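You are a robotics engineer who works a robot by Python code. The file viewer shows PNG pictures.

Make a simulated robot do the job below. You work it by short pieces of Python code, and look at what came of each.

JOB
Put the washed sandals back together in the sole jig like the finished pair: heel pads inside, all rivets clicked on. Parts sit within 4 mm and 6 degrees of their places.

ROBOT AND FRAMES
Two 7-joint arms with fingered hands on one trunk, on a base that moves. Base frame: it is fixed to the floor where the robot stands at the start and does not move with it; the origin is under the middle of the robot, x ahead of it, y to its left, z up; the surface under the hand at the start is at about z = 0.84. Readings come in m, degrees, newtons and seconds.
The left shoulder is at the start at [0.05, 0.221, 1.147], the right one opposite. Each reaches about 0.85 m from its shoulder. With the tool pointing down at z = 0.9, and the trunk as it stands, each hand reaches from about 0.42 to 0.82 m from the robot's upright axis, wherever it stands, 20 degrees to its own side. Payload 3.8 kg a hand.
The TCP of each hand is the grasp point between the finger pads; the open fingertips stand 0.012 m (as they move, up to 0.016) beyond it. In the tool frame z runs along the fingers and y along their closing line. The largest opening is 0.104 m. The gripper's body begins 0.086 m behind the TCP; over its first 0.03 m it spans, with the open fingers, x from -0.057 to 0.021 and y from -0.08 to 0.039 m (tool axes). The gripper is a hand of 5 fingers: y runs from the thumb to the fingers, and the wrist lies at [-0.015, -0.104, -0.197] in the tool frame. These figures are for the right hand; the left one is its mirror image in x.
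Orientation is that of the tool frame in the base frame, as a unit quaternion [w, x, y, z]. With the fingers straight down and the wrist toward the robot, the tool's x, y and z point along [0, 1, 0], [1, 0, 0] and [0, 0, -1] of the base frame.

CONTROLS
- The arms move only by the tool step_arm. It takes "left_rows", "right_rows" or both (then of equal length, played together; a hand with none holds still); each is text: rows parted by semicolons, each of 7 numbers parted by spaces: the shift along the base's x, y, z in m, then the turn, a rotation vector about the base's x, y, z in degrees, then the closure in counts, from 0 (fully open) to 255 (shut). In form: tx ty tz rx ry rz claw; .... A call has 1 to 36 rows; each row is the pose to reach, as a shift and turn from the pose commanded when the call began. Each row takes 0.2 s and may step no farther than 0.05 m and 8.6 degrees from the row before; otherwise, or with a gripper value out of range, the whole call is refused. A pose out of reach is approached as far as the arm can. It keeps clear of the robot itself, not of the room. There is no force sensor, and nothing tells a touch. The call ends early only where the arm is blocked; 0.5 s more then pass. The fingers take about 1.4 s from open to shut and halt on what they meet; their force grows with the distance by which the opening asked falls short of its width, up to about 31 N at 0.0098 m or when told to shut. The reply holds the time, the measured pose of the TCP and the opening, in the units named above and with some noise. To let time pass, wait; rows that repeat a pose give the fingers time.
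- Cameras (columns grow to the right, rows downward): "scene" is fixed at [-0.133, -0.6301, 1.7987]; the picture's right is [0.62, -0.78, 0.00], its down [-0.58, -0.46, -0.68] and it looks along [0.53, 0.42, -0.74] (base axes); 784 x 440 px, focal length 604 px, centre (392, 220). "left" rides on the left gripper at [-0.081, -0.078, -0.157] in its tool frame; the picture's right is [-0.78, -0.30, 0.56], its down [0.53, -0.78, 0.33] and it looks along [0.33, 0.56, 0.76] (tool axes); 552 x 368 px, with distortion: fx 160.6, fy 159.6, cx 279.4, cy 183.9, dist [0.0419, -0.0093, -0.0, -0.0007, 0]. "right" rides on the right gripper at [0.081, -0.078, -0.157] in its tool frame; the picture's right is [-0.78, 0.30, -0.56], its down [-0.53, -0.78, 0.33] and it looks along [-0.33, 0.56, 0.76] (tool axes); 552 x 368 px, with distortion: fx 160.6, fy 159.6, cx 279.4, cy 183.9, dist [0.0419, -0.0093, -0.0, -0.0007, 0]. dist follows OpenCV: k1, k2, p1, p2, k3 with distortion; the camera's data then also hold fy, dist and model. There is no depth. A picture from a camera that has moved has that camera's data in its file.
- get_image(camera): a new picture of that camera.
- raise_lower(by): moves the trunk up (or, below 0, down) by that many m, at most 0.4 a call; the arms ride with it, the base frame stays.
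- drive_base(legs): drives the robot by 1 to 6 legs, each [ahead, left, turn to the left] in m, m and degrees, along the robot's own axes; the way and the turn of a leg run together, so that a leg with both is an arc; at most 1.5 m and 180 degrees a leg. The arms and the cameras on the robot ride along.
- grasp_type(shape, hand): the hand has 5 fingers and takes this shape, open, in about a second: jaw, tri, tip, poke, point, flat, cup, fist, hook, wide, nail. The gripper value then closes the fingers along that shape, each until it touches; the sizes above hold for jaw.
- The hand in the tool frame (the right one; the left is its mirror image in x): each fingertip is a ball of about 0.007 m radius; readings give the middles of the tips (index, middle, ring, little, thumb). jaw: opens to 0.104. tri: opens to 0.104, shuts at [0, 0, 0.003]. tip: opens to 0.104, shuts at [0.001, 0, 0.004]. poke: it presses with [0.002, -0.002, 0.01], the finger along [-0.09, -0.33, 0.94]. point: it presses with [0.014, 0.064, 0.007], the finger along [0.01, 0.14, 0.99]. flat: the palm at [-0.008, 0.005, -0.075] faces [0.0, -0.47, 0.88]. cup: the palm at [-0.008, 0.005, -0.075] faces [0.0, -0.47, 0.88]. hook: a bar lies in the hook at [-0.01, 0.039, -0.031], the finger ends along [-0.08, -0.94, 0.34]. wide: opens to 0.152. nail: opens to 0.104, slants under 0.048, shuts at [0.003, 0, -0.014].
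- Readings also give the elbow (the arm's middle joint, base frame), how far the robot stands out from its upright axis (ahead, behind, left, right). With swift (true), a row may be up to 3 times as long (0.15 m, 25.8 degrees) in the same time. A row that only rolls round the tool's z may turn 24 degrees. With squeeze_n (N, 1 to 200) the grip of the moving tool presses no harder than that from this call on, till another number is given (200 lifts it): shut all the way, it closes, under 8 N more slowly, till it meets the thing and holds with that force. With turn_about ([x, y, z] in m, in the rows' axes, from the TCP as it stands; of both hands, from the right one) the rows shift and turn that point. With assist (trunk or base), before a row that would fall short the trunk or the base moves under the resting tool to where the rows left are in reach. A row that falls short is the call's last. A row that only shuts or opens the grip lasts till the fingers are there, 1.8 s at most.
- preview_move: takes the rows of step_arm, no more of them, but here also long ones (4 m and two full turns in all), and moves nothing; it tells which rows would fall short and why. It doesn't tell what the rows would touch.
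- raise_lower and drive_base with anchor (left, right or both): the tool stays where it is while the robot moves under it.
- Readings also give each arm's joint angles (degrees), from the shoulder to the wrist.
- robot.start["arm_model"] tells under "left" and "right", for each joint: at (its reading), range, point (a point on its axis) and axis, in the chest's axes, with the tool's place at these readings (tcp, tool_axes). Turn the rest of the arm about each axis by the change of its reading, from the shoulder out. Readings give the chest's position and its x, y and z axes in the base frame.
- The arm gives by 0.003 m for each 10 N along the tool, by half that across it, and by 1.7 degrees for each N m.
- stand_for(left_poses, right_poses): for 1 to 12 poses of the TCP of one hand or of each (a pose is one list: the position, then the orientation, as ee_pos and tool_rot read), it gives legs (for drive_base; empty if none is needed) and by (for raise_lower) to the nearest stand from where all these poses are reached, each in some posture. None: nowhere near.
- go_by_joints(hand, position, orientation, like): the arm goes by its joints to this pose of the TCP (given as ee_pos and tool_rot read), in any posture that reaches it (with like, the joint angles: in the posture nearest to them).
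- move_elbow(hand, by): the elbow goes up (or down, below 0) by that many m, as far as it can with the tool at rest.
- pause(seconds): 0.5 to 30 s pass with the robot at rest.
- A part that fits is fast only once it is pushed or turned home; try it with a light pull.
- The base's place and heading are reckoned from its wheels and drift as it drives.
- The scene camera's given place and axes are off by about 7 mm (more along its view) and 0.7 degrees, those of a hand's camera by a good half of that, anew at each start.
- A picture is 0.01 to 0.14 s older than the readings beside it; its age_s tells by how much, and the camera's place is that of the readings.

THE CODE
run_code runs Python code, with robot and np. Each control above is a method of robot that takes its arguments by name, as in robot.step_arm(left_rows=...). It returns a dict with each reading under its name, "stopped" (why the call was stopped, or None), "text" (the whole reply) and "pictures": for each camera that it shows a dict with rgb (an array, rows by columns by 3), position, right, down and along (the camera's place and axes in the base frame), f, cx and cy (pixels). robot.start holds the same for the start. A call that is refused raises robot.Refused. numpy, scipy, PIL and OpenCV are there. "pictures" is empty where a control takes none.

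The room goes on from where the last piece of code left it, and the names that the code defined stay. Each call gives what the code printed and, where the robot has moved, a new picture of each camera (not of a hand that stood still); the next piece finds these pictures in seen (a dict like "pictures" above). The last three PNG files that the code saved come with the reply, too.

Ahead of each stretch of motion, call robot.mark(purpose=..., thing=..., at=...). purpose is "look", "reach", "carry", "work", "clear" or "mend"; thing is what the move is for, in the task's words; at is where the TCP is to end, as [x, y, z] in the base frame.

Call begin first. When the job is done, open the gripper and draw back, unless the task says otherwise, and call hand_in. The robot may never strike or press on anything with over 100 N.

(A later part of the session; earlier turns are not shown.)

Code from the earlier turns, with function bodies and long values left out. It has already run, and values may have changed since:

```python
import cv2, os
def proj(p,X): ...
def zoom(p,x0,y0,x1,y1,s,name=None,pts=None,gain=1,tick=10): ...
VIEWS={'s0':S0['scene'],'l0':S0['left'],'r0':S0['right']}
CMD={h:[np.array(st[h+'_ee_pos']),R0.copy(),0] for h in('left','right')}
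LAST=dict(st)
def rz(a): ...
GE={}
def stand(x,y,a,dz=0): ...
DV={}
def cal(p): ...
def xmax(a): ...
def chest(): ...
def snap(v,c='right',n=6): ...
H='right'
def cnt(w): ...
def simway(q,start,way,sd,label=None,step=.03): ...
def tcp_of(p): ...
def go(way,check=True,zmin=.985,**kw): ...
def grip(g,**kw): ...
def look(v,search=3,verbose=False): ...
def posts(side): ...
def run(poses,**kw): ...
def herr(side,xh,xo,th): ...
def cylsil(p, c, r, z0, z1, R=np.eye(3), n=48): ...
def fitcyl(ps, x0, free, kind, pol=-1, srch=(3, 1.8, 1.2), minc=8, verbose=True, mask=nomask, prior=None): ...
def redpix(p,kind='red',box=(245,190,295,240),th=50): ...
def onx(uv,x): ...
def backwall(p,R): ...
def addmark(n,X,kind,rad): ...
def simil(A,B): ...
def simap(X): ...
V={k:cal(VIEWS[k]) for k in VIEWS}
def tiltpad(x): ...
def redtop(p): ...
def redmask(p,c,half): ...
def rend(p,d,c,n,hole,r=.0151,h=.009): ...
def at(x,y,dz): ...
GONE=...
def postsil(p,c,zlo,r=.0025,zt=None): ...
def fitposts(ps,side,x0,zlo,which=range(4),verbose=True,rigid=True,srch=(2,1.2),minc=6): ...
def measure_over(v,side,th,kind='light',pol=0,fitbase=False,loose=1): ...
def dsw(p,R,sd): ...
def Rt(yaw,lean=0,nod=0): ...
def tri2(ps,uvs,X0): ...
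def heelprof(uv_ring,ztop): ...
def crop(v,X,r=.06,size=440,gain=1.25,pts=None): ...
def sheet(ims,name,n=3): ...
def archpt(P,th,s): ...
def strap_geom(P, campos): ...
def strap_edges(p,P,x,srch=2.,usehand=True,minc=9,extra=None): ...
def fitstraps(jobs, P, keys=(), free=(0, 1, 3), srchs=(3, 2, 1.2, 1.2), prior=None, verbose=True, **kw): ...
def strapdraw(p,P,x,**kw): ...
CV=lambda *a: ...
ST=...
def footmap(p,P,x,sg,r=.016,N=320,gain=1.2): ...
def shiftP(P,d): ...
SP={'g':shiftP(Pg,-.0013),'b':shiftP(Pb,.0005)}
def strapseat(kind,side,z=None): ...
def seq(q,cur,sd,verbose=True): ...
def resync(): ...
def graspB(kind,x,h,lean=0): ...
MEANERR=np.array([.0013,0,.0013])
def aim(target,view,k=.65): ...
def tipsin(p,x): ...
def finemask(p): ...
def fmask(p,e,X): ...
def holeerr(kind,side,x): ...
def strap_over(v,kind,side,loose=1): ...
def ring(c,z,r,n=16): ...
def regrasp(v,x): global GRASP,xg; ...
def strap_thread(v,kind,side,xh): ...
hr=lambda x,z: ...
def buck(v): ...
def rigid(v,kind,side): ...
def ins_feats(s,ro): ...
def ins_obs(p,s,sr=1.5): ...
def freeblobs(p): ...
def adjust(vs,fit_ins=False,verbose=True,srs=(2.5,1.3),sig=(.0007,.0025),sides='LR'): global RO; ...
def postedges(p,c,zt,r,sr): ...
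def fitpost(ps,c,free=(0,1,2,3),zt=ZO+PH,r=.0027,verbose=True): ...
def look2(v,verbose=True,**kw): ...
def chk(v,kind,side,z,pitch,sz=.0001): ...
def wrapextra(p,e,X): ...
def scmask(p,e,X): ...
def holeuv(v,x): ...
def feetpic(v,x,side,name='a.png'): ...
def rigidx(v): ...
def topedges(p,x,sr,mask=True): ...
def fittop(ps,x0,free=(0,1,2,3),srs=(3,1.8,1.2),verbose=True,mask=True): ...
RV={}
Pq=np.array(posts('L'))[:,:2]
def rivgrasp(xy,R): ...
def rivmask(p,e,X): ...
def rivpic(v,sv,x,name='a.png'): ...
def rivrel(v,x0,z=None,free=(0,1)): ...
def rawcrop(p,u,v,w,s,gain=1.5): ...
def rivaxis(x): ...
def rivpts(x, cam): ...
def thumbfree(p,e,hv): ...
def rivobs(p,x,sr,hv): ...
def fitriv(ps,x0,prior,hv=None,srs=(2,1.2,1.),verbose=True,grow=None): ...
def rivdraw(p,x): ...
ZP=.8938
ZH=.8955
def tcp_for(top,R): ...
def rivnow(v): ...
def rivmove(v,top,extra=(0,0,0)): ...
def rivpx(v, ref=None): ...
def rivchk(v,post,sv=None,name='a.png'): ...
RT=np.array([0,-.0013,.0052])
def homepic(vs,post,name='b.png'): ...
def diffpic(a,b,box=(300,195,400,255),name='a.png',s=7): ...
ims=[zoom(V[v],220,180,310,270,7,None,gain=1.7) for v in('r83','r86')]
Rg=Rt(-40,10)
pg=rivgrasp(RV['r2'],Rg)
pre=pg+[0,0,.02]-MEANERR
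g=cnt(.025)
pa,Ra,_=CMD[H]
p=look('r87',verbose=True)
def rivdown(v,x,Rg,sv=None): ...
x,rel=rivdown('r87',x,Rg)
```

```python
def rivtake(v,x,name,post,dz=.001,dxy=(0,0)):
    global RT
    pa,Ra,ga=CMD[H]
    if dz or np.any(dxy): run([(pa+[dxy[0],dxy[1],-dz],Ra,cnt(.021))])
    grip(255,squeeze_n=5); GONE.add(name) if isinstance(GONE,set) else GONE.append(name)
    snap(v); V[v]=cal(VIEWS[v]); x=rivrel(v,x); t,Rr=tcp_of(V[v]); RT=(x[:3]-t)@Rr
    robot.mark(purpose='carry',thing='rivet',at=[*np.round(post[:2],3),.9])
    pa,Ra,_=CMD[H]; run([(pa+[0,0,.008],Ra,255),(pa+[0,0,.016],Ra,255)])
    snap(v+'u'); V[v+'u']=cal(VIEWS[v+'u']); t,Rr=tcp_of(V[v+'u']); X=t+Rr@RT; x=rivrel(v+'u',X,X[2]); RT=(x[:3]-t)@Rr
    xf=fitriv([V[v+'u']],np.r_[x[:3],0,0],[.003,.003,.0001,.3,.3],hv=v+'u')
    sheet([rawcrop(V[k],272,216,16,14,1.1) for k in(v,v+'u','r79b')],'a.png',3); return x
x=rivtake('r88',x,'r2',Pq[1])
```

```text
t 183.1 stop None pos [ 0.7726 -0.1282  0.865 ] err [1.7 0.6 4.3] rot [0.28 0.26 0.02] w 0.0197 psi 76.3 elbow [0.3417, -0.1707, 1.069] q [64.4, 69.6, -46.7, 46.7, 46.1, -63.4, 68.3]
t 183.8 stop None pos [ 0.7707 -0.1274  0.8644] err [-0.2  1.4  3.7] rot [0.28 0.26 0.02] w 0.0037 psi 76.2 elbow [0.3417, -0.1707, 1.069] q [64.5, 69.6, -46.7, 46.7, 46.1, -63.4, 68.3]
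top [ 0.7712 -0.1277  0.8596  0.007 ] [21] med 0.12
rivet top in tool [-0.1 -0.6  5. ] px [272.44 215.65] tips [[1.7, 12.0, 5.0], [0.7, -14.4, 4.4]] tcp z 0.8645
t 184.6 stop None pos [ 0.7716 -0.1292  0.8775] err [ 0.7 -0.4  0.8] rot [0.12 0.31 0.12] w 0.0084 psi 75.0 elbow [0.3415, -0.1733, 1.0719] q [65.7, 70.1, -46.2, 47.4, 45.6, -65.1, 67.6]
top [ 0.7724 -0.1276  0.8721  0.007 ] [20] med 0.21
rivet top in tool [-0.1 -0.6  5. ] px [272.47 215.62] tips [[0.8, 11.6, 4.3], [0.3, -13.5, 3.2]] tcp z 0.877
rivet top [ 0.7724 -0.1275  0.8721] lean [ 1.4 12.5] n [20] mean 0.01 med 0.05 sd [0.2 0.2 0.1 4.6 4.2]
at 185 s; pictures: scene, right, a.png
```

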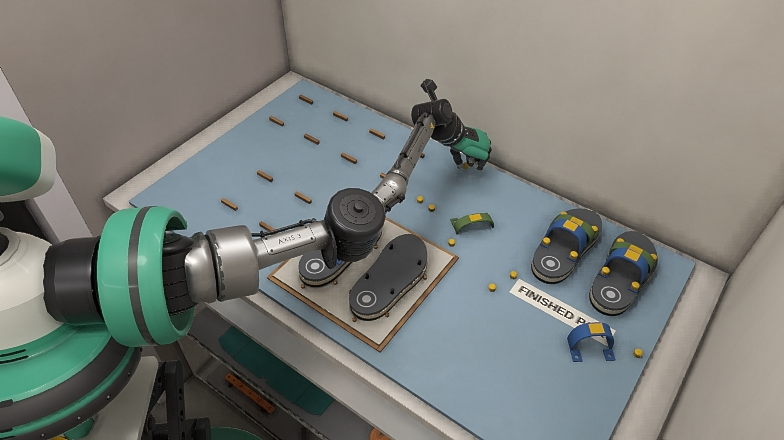

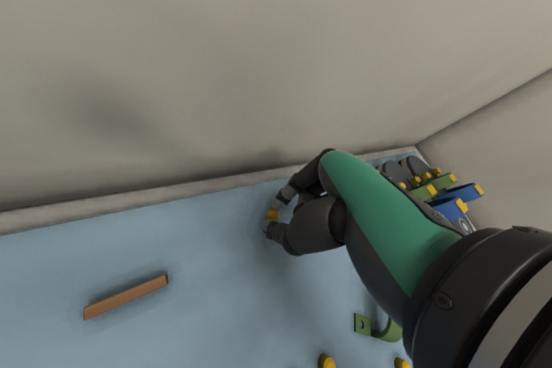

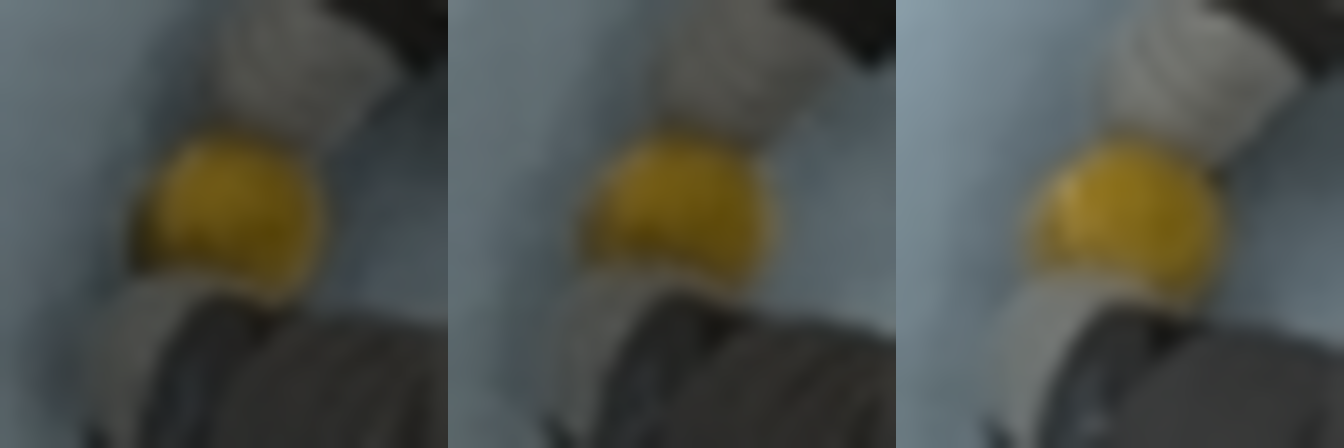

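```python
RT=np.array([.0001,-.0008,.0046]); Rp=Rt(82,10)
pa,Ra,_=CMD[H]; c=tcp_for([*Pq[1],ZP+.009+.016],Rp)-MEANERR+[.016,0,0]
go([(pa+[-.03,.005,.045],Ra,255),(c+[.03,0,.012],Rp,255),(c,Rp,255,.02)])
def sandal_look(v,side):
    # camera from the pegs and both insoles, then the sandal's own small shift
    snap(v); DV.pop(v,None); adjust([v],srs=(3,1.5,1.2)); return V[v]
p=sandal_look('r89','L'); V['s65']=cal(snap('s65','scene',10))
for i in(1,2,3): fitpost([p],Pq[i],free=(0,1),zt=ZP,r=.003)
for v in('r80','r81','r82','r83'): fitpost([V[v]],Pq[1],free=(0,1),zt=ZP,r=.003)
sheet([crop(V[v],np.r_[Pq[i],.89],r=.014,size=330,gain=1.9,pts=proj(V[v],ring(Pq[i],ZP,.003))) for v,i in(('r89',1),('r89',2),('r89',3),('r81',1),('r83',1),('r83',3))]+[crop(p,np.r_[Pq[0],ZH],r=.016,size=330,gain=1.6,pts=proj(p,ring(Pq[0],ZH,.007))),crop(V['s65'],np.r_[Pq[0],ZH],r=.016,size=330,gain=1.6,pts=proj(V['s65'],ring(Pq[0],ZH,.007)))],'a.png',4)
t,Rr=tcp_of(p); X=t+Rr@RT; x=rivrel('r89',X,X[2])
```

```text
t 189.3 stop None pos [ 0.4792 -0.1036  0.9237] err [ 1.6 -1.8  1.7] rot [-0.58 -0.07  0.11] w 0.0066 psi 103.7 elbow [0.2092, -0.322, 1.1705] q [75.6, 115.3, -77.4, 94.9, 136.9, -69.9, -63.8]
r89 [125, 144] ['pL_FR', 'pL_RR', 'pR_FL', 'pR_RL', 'r4'] [ 0.3 -0.2  0.5 -2.4 -0.3 -0.3] tcp [ 0.4789 -0.102   0.9233] fk [ 0.4792 -0.1036  0.9237]
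med 0.083  [-0.0392  0.    ]
post [ 0.4624 -0.1013  0.8938  0.003 ] d [0.5 1.1] [15] med 0.08
post [ 0.3745 -0.0404  0.8938  0.003 ] d [0.  0.1] [11] med 0.05
post [ 0.3765 -0.0991  0.8938  0.003 ] d [0.5 0.4] [14] med 0.05
post [ 0.4621 -0.1027  0.8938  0.003 ] d [ 0.2 -0.3] [15] med 0.05
post [ 0.4622 -0.1027  0.8938  0.003 ] d [ 0.3 -0.2] [15] med 0.12
post [ 0.462  -0.1027  0.8938  0.003 ] d [ 0.1 -0.2] [15] med 0.29
post [ 0.4621 -0.1028  0.8938  0.003 ] d [ 0.2 -0.4] [15] med 0.19
top [ 0.4777 -0.1021  0.9188  0.007 ] [17] med 0.24
rivet top in tool [ 0.4 -0.2  4.6] px [272.39 215.06] tips [[1.1, 11.8, 5.7], [0.7, -13.2, 3.6]] tcp z 0.9233
at 189 s; pictures: scene, right, a.png
```

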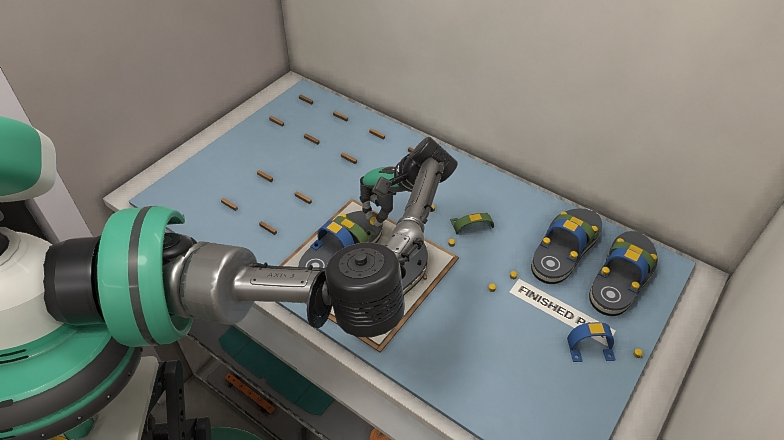

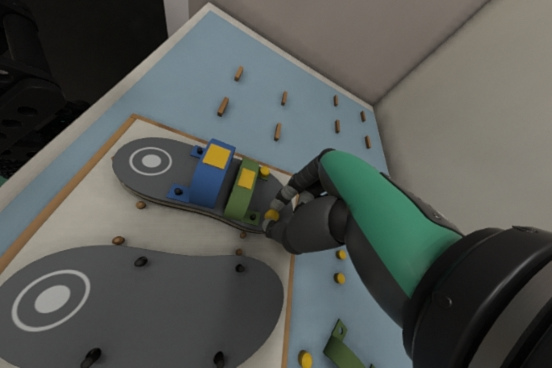

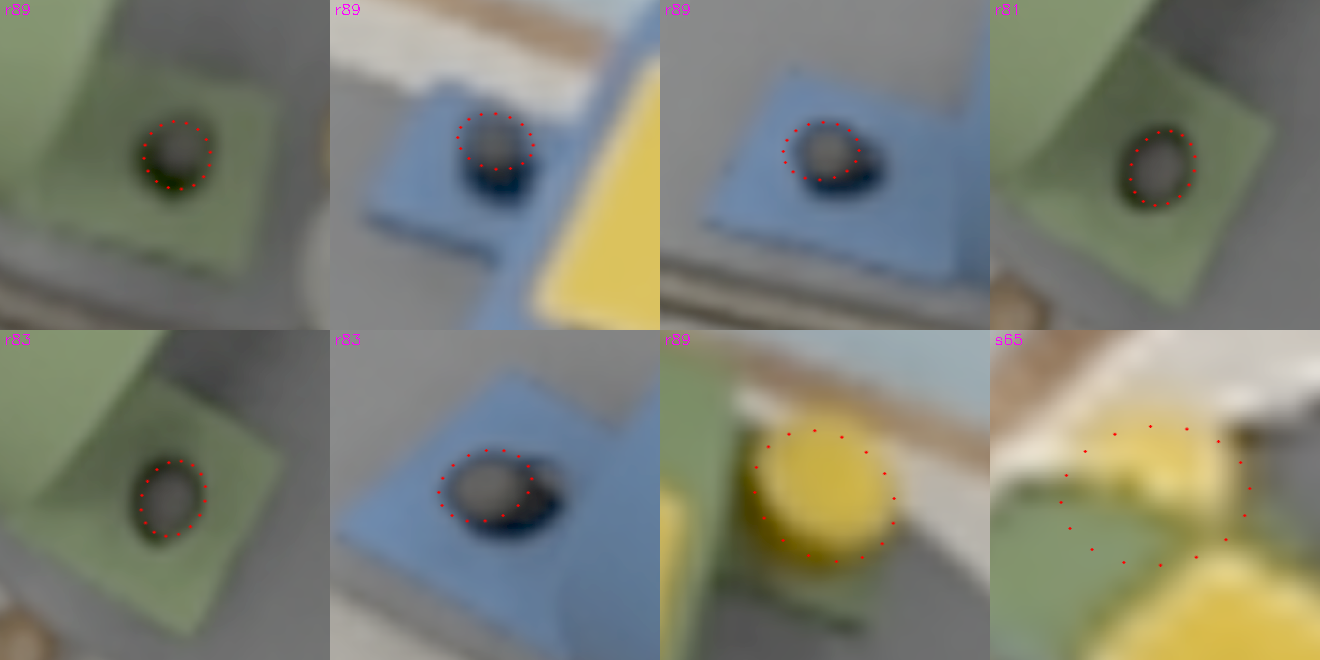

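```python
RT=np.array([.0002,-.0006,.0046]); post=np.array([.4624,-.1014])
c=rivmove('r89',[*post,ZP+.009+.0025]); Ra=CMD[H][1]
go([(c+[.001,0,.007],Ra,255,.012),(c,Ra,255,.006)])
X=rivchk('r90',post,'s66')
```

```text
t 190.4 stop None pos [ 0.464  -0.1003  0.9098] err [1.9 0.4 1.3] rot [-0.69  0.05  0.12] w 0.0066 psi 105.5 elbow [0.1979, -0.3261, 1.1712] q [75.7, 117.4, -80.0, 98.9, 137.3, -66.9, -64.5]
r90 rigid top - post [-0.1  1.1 10.4] px [271.2  213.88 122.02] w 0.0066 tips [[1.1, 11.8, 5.7], [0.7, -13.2, 3.6]]
at 190 s; pictures: scene, right, a.png
```

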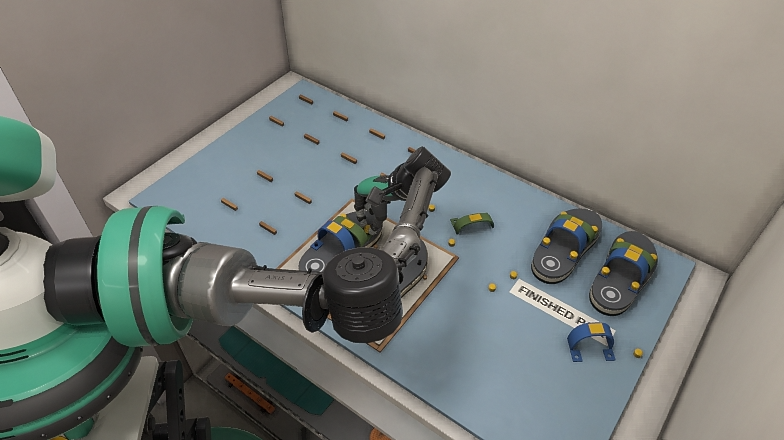

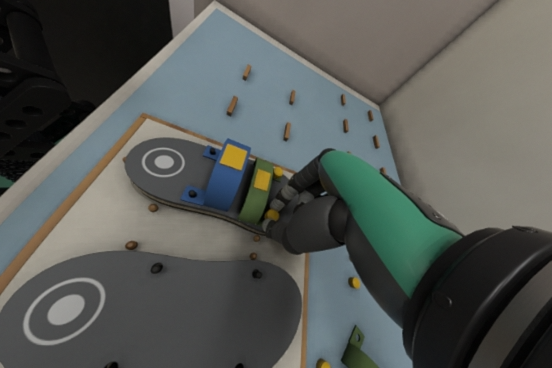

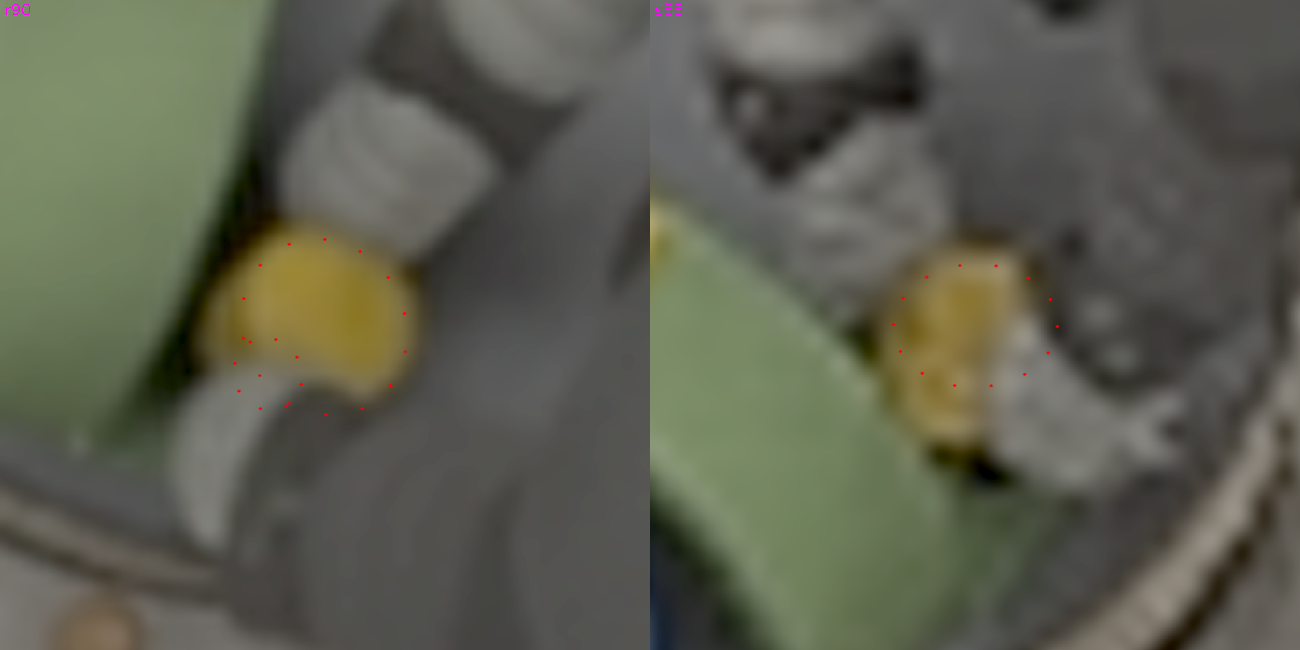

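```python
pa,Ra,_=CMD[H]; d=np.array([.0001,-.0013,0])
robot.mark(purpose='work',thing='rivet',at=[*post.round(3),.9])
run([(pa+d+[0,0,-.0015],Ra,255),(pa+d+[0,0,-.0065],Ra,255)])
X=rivchk('r91',post,'s67')
```

```text
t 191.1 stop None pos [ 0.463  -0.1017  0.9051] err [0.8 0.3 3.1] rot [-0.58 -0.07  0.11] w 0.0066 psi 106.2 elbow [0.1979, -0.3261, 1.1712] q [75.7, 117.5, -81.1, 99.0, 137.5, -66.1, -65.3]
r91 rigid top - post [-1.2 -0.5  4.6] px [271.62 214.04 118.62] w 0.0066 tips [[1.1, 11.8, 5.7], [0.7, -13.2, 3.6]]
at 191 s; pictures: scene, right, a.png
```

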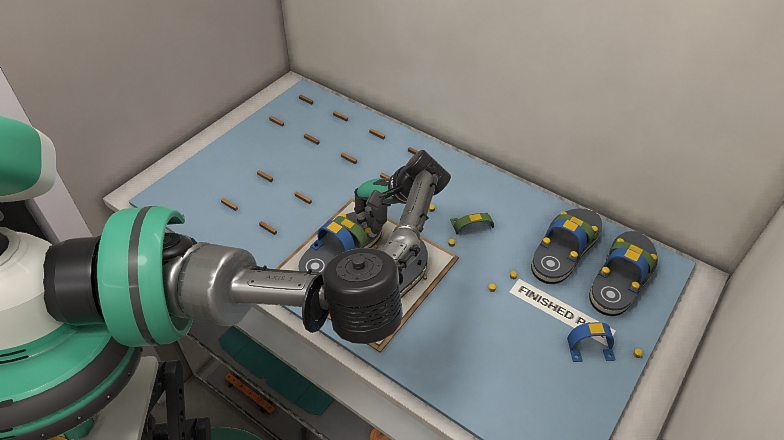

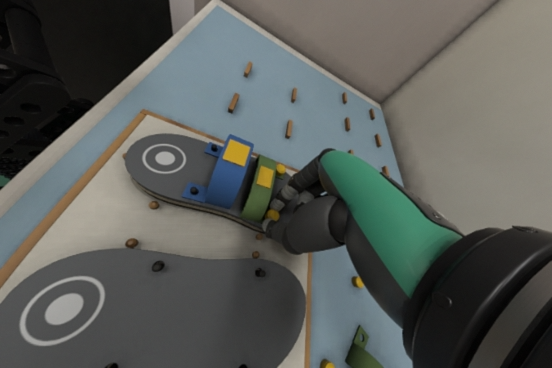

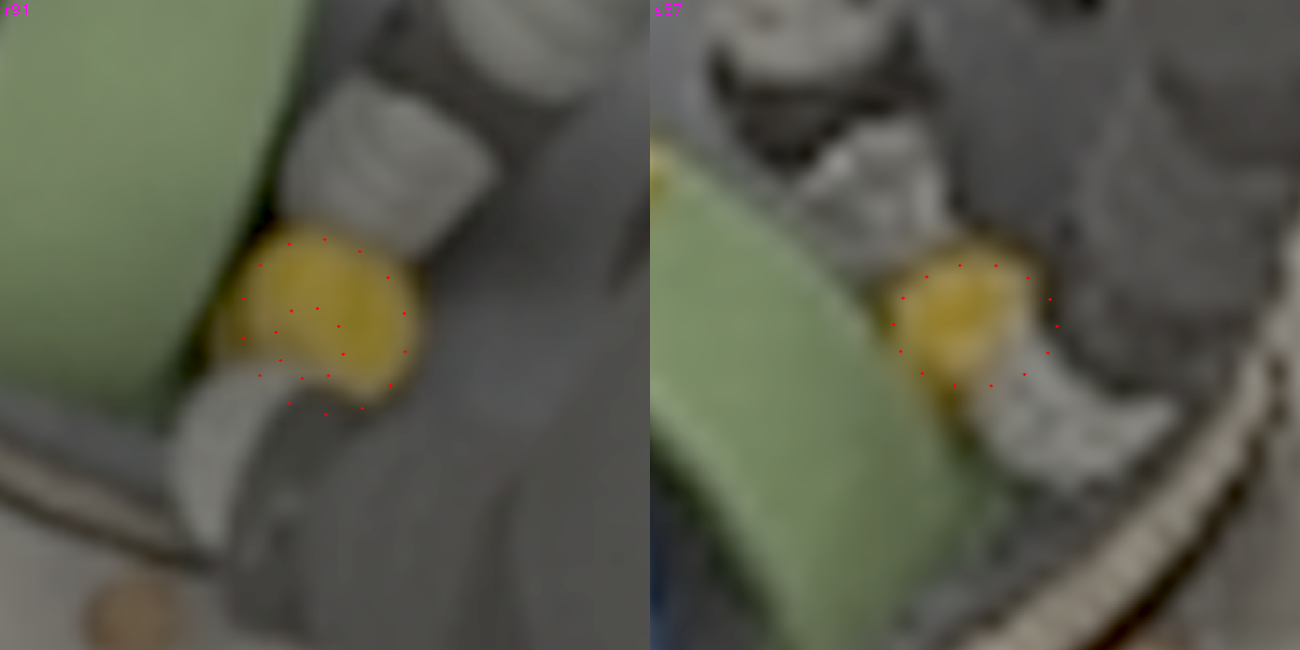

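```python
pa,Ra,_=CMD[H]; d=np.array([.0008,.0002,0])
run([(pa+d+[0,0,-.003],Ra,255),(pa+d+[0,0,-.006],Ra,255),(pa+d+[0,0,-.0085],Ra,255)],squeeze_n=15)
X=rivchk('r92',post,'s68')
homepic(('r90','r91','r92','s66','s67','s68'),post)
```

```text
t 192.2 stop None pos [ 0.4628 -0.1019  0.8984] err [-0.2 -0.1  4.9] rot [-0.46  0.04  0.1 ] w 0.0068 psi 106.8 elbow [0.2036, -0.3266, 1.1711] q [75.7, 117.1, -82.1, 98.6, 137.7, -65.4, -66.0]
r92 rigid top - post [-0.3 -0.7 -1.9] px [272.66 213.24 116.6 ] w 0.0068 tips [[0.6, 10.1, 4.3], [-0.6, -11.2, 3.2]]
at 192 s; pictures: scene, right, a.png, b.png
```

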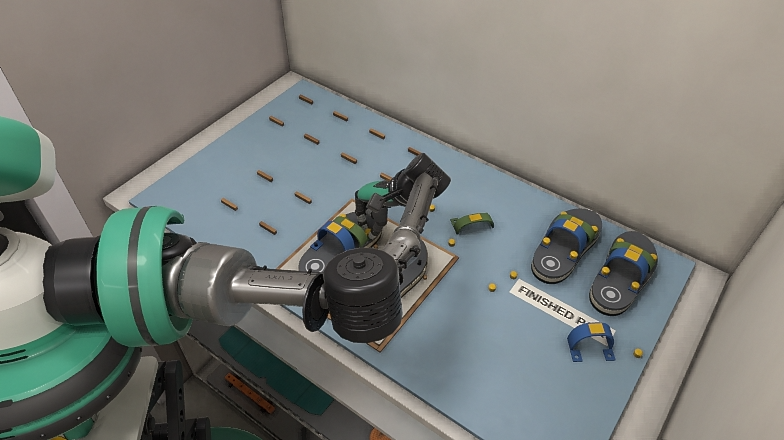

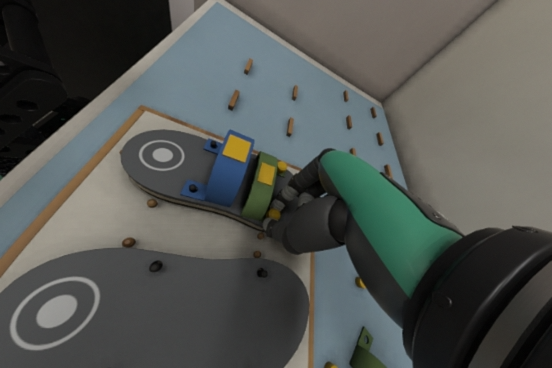

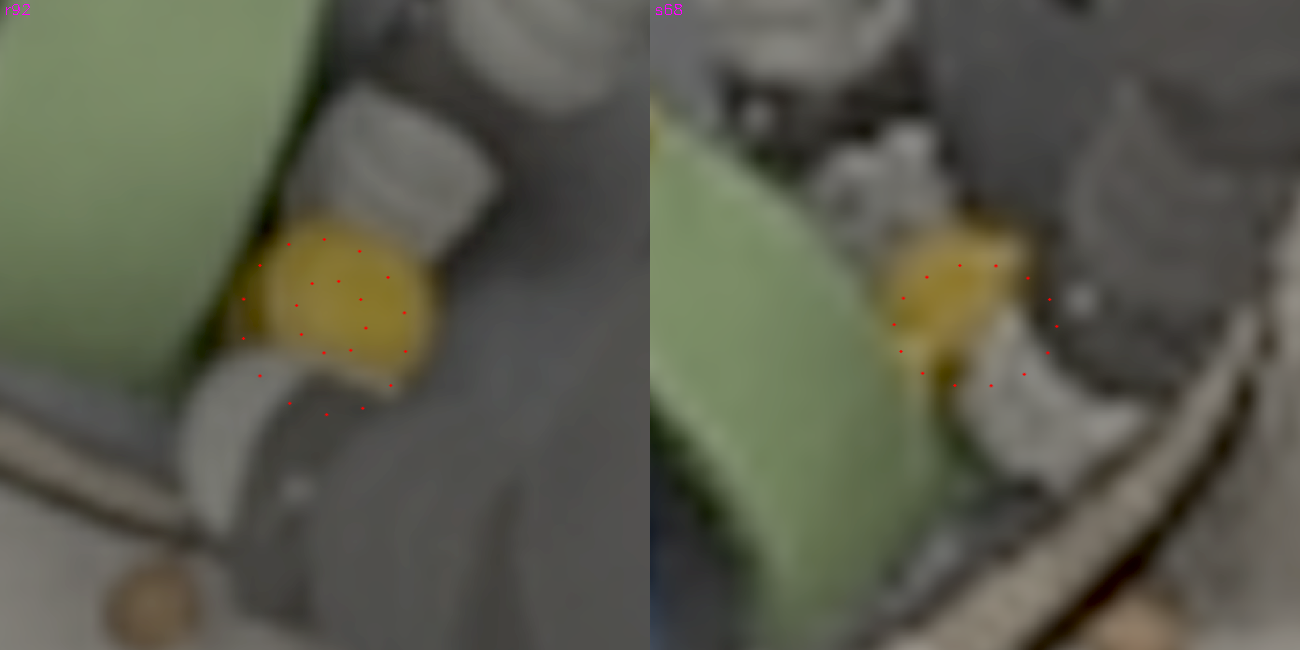

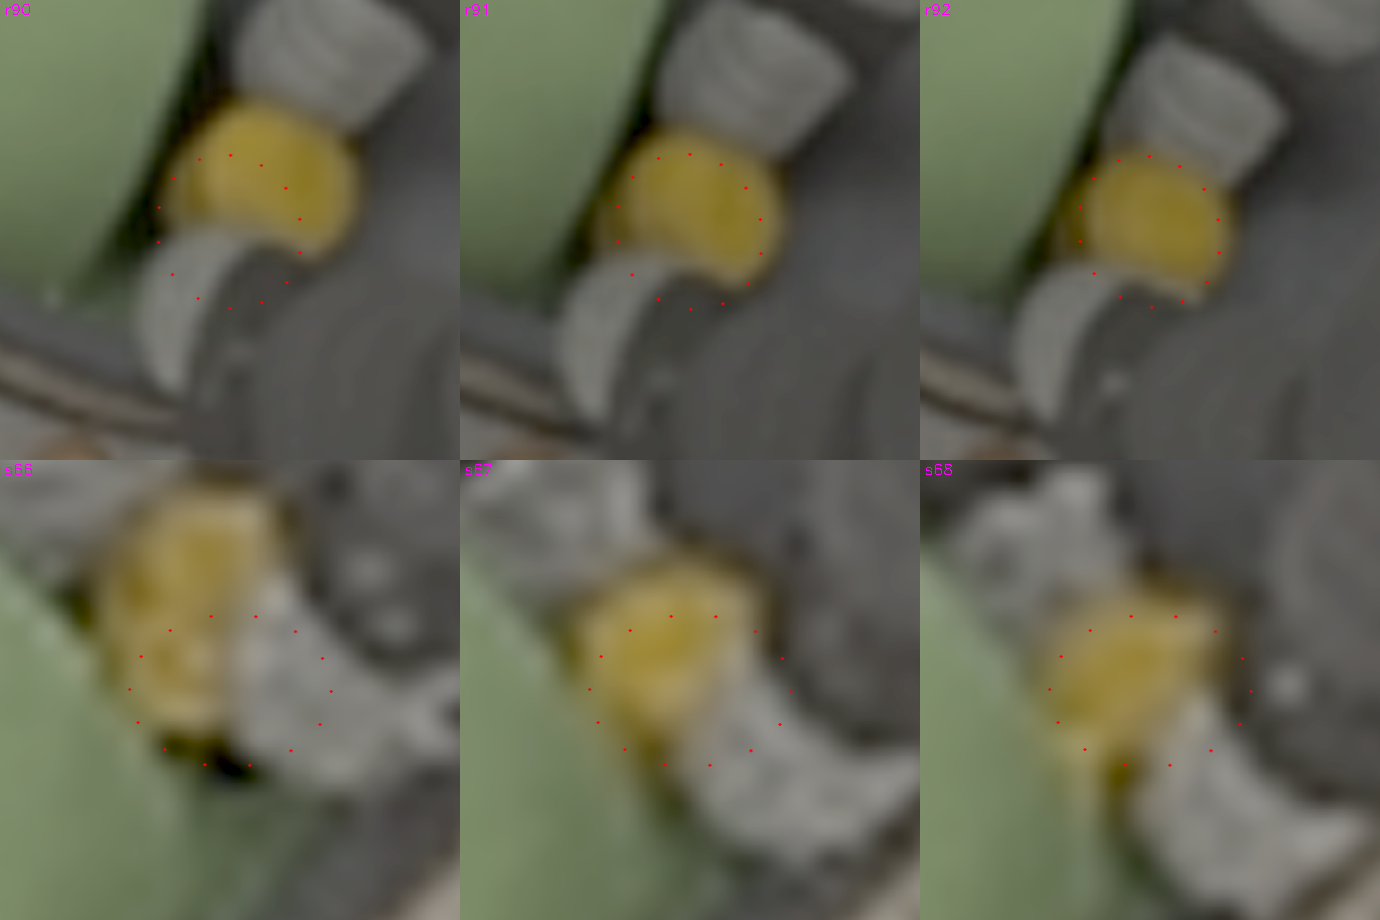

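```python
pa,Ra,_=CMD[H]
run([(pa+[-.0004,0,.005],Ra,255),(pa+[-.0004,0,.009],Ra,255),(pa+[-.0004,0,.0115],Ra,255)],squeeze_n=4)
p=snap('r93'); DV['r93']=DV['r92'].copy(); V['r93']=cal(p); V['s69']=cal(snap('s69','scene',10)); print(rivpx('r93'))
diffpic('s68','s69',(310,195,410,260))
ims=[zoom(V[v],220,150,310,250,7,None,gain=1.7) for v in('r92','r93')]; sheet(ims,'b.png',2)
```

```text
t 193.4 stop None pos [ 0.4641 -0.1027  0.9065] err [ 1.5 -0.9  1.5] rot [-0.69  0.05  0.12] w 0.009 psi 105.9 elbow [0.199, -0.3265, 1.1731] q [75.7, 117.4, -80.7, 98.7, 137.4, -66.5, -65.1]
[271.4  214.05 128.  ]
at 193 s; pictures: scene, right, a.png, b.png
```

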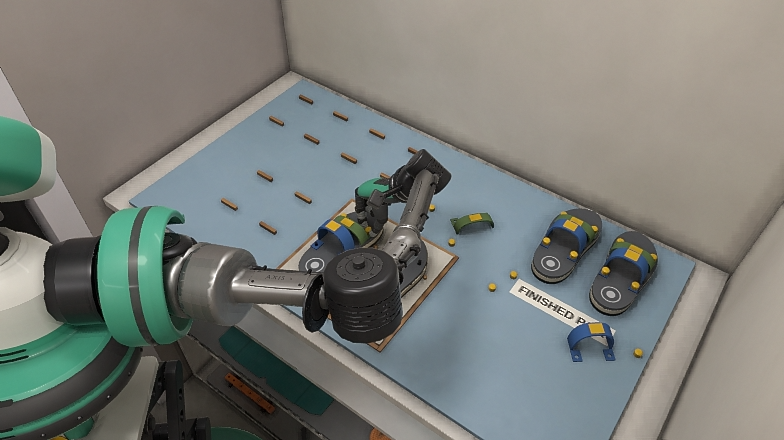

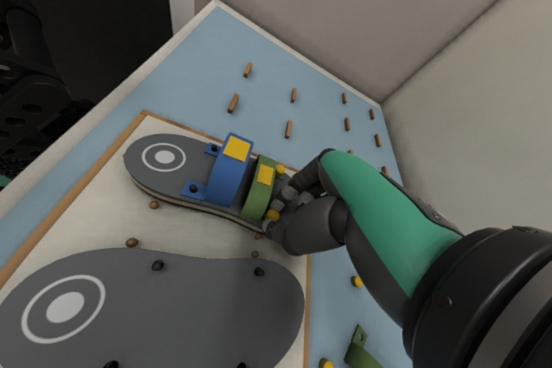

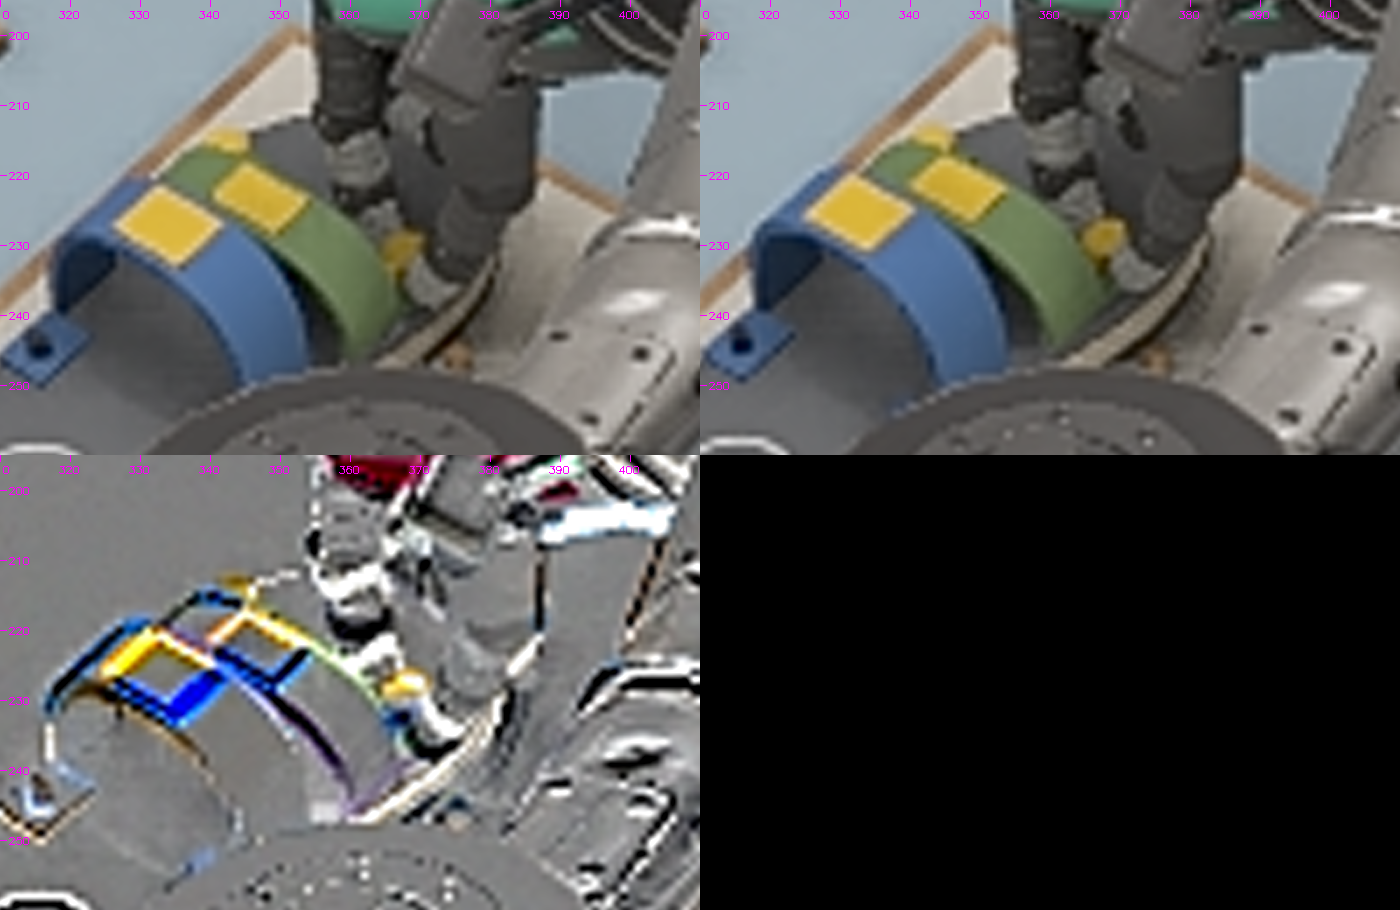

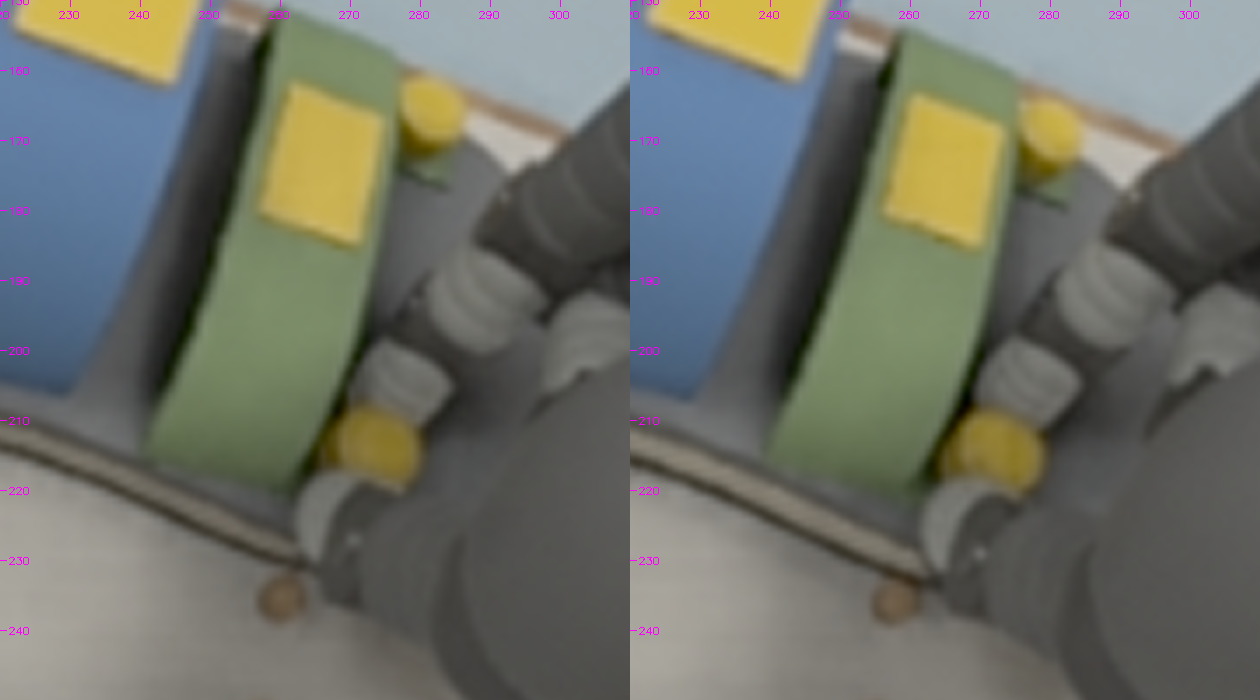

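```python
pa,Ra,_=CMD[H]
robot.mark(purpose='clear',thing='rivet',at=list((pa+[0,0,.04]).round(3)))
run([(pa+[.0002,0,-.003],Ra,255),(pa+[.0003,0,-.005],Ra,255)]); grip(cnt(.024))
V['s70']=cal(snap('s70','scene',10)); diffpic('s68','s70',(310,195,410,260))
def graspA(kind,x,lean=0,dz=0):
    R=Rt(np.degrees(x[3]),lean); c=x[:3]+rz(x[3])@np.array([SP[kind]['xb'],0,SP[kind]['b']+dz]); return c-R@np.array([-.0008,0,.0035]),R
PL=np.array(posts('L'))[:,:2]; PR=np.array(posts('R'))[:,:2]
K2={'gRpick':graspA('g',ST['gR']),'gRput':graspA('g',strapseat('g','R')),'bRpick':graspA('b',ST['bR']),'bRput':graspA('b',strapseat('b','R')),
 'FLr':(np.r_[PR[0],.9],Rt(100,10)),'FRr':(np.r_[PR[1],.9],Rt(82,10)),
 'RLl':(np.r_[PL[2],.9],Rt(85,-25)),'RRl':(np.r_[PL[3],.9],Rt(100,-30)),'RLr':(np.r_[PR[2],.9],Rt(85,-25)),'RRr':(np.r_[PR[3],.9],Rt(100,-30))}
RVK={'r3':10,'r4':10,'r5':-28,'r6':-28,'r7':-28,'r8':-28}
import time; t0=time.time(); res=[]
for a in(0,15,30):
  for bx in(-.02,-.08,-.14):
    if bx>xmax(a): continue
    for by in(-.04,-.12,-.2):
      for dz in(0,.12):
        sd=stand(bx,by,a,dz); ds={k:dsw(*v,sd) for k,v in K2.items()}
        dr={n:min(dsw(np.r_[RV[n][:2],.864],Rt(y,l),sd) for y in(-30,0,30,60,90)) for n,l in RVK.items()}
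        res.append((min(min(ds.values())-.27,.60-max(max(ds.values()),max(dr.values()))),a,bx,by,dz,min(ds,key=ds.get),max(ds,key=ds.get),round(max(ds.values()),3),round(max(dr.values()),3)))
for r_ in sorted(res,reverse=True)[:14]: print(np.round(r_[0],3),r_[1:])
```

```text
t 194.1 stop None pos [ 0.4637 -0.1018  0.9025] err [ 0.8 -0.   2.5] rot [-0.58 -0.07  0.11] w 0.0093 psi 106.3 elbow [0.197, -0.3276, 1.1715] q [75.7, 117.3, -81.3, 98.7, 137.5, -65.9, -65.5]
t 195.6 stop None pos [ 0.4628 -0.1014  0.9001] err [-0.1  0.4  0.1] rot [-0.57  0.04  0.11] w 0.0241 psi 106.4 elbow [0.197, -0.3276, 1.1715] q [75.7, 117.2, -81.5, 98.7, 137.5, -65.8, -65.6]
0.031 (0, -0.02, -0.2, 0, 'RRr', 'gRpick', np.float64(0.569), np.float64(0.569))
0.03 (15, -0.08, -0.2, 0, 'RRr', 'gRpick', np.float64(0.57), np.float64(0.564))
0.021 (30, -0.14, -0.2, 0, 'RLr', 'gRpick', np.float64(0.579), np.float64(0.56))
0.021 (30, -0.14, -0.12, 0, 'RLr', 'gRpick', np.float64(0.579), np.float64(0.537))
0.018 (0, -0.02, -0.12, 0, 'RLr', 'gRpick', np.float64(0.562), np.float64(0.536))
0.017 (15, -0.08, -0.12, 0, 'RLr', 'gRpick', np.float64(0.566), np.float64(0.534))
0.007 (0, -0.02, -0.04, 0, 'bRput', 'bRpick', np.float64(0.58), np.float64(0.537))
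0.003 (15, -0.08, -0.04, 0, 'bRput', 'bRpick', np.float64(0.597), np.float64(0.552))
-0.011 (0, -0.02, -0.12, 0.12, 'bRput', 'gRpick', np.float64(0.611), np.float64(0.591))
-0.015 (15, -0.08, -0.12, 0.12, 'bRput', 'gRpick', np.float64(0.615), np.float64(0.59))
-0.019 (15, -0.08, -0.2, 0.12, 'RRr', 'gRpick', np.float64(0.619), np.float64(0.618))
-0.02 (0, -0.02, -0.04, 0.12, 'bRput', 'bRpick', np.float64(0.62), np.float64(0.591))
-0.021 (0, -0.02, -0.2, 0.12, 'RRr', 'gRpick', np.float64(0.618), np.float64(0.621))
-0.021 (0, -0.08, -0.12, 0, 'RLr', 'gRpick', np.float64(0.621), np.float64(0.592))
at 196 s; pictures: scene, right, a.png
```

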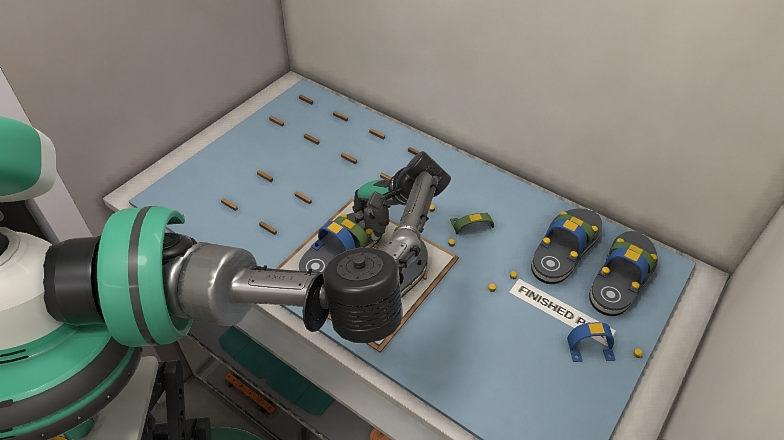

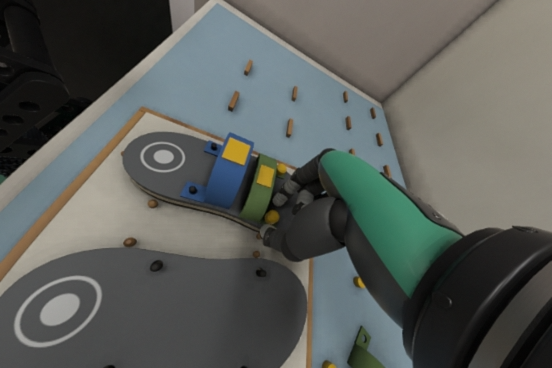

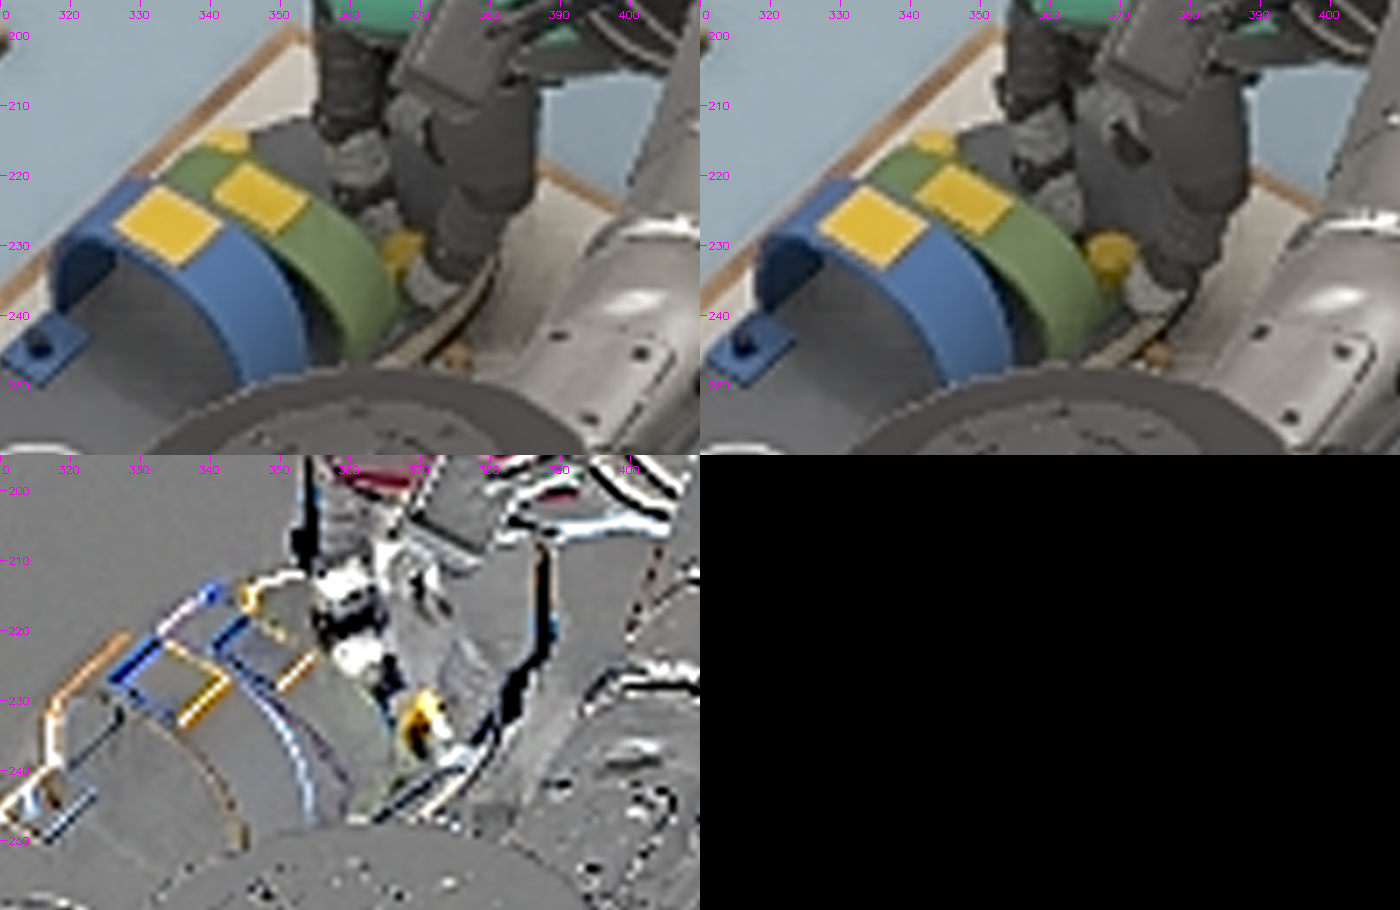

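```python
import inspect
sd=chest(); q=LAST['right_joint angles']
pg,Rg=graspA('g',ST['gR']); xs_=strapseat('g','R'); pp,Rp=graspA('g',xs_)
print(pg,pp,dsw(pg,Rg,sd),dsw(pp,Rp,sd))
p0,R0_=CMD[H][:2]
q1=simway(q,(p0,R0_),[(p0+[0,0,.02],R0_),(p0+[.02,0,.06],R0_),(pg+[0,0,.06],Rg),(pg,Rg)],sd,'gpick')
q2=simway(q1,(pg,Rg),[(pg+[0,0,.06],Rg),(pp+[0,0,.03],Rp),(pp,Rp)],sd,'gput')
q3=simway(q2,(pp,Rp),[(pp+[0,0,.07],Rp)],sd,'up')
print(GE[H]['rng'])
sheet([seen['scene']['rgb']] if 'scene' in seen else [],'a.png',1) if False else None
p=cal(snap('s71','scene',6)); V['s71']=p
from PIL import Image
Image.fromarray(cv2.resize(p['rgb'],None,fx=2,fy=2,interpolation=cv2.INTER_CUBIC)).save('a.png')
```

```text
[ 0.63969731 -0.23975933  0.88441504] [ 0.44357877 -0.19188608  0.9176248 ] 0.5821232332327733 0.3055086724297742
gpick    elbow zmin 1.137 ymin -0.33 end [ 0.27 -0.28  1.14] margin 25 (j5) q [ 73. 100. -81.  53. 139. -61. -68.]
gput     elbow zmin 1.139 ymin -0.33 end [ 0.15 -0.19  1.38] margin -11 (j2) q [ 19. 158. -74. 133. 112.   6.  33.]
up       elbow zmin 1.340 ymin -0.26 end [ 0.05 -0.26  1.34] margin -13 (j2) q [ 47. 160. -69. 131. 112. -23.  25.]
[[ -66.  170.]
 [ -23.  147.]
 [-147.  147.]
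 [   2.  144.]
 [-164.  164.]
 [-115.  115.]
 [-172.  172.]]
at 196 s; pictures: a.png
```

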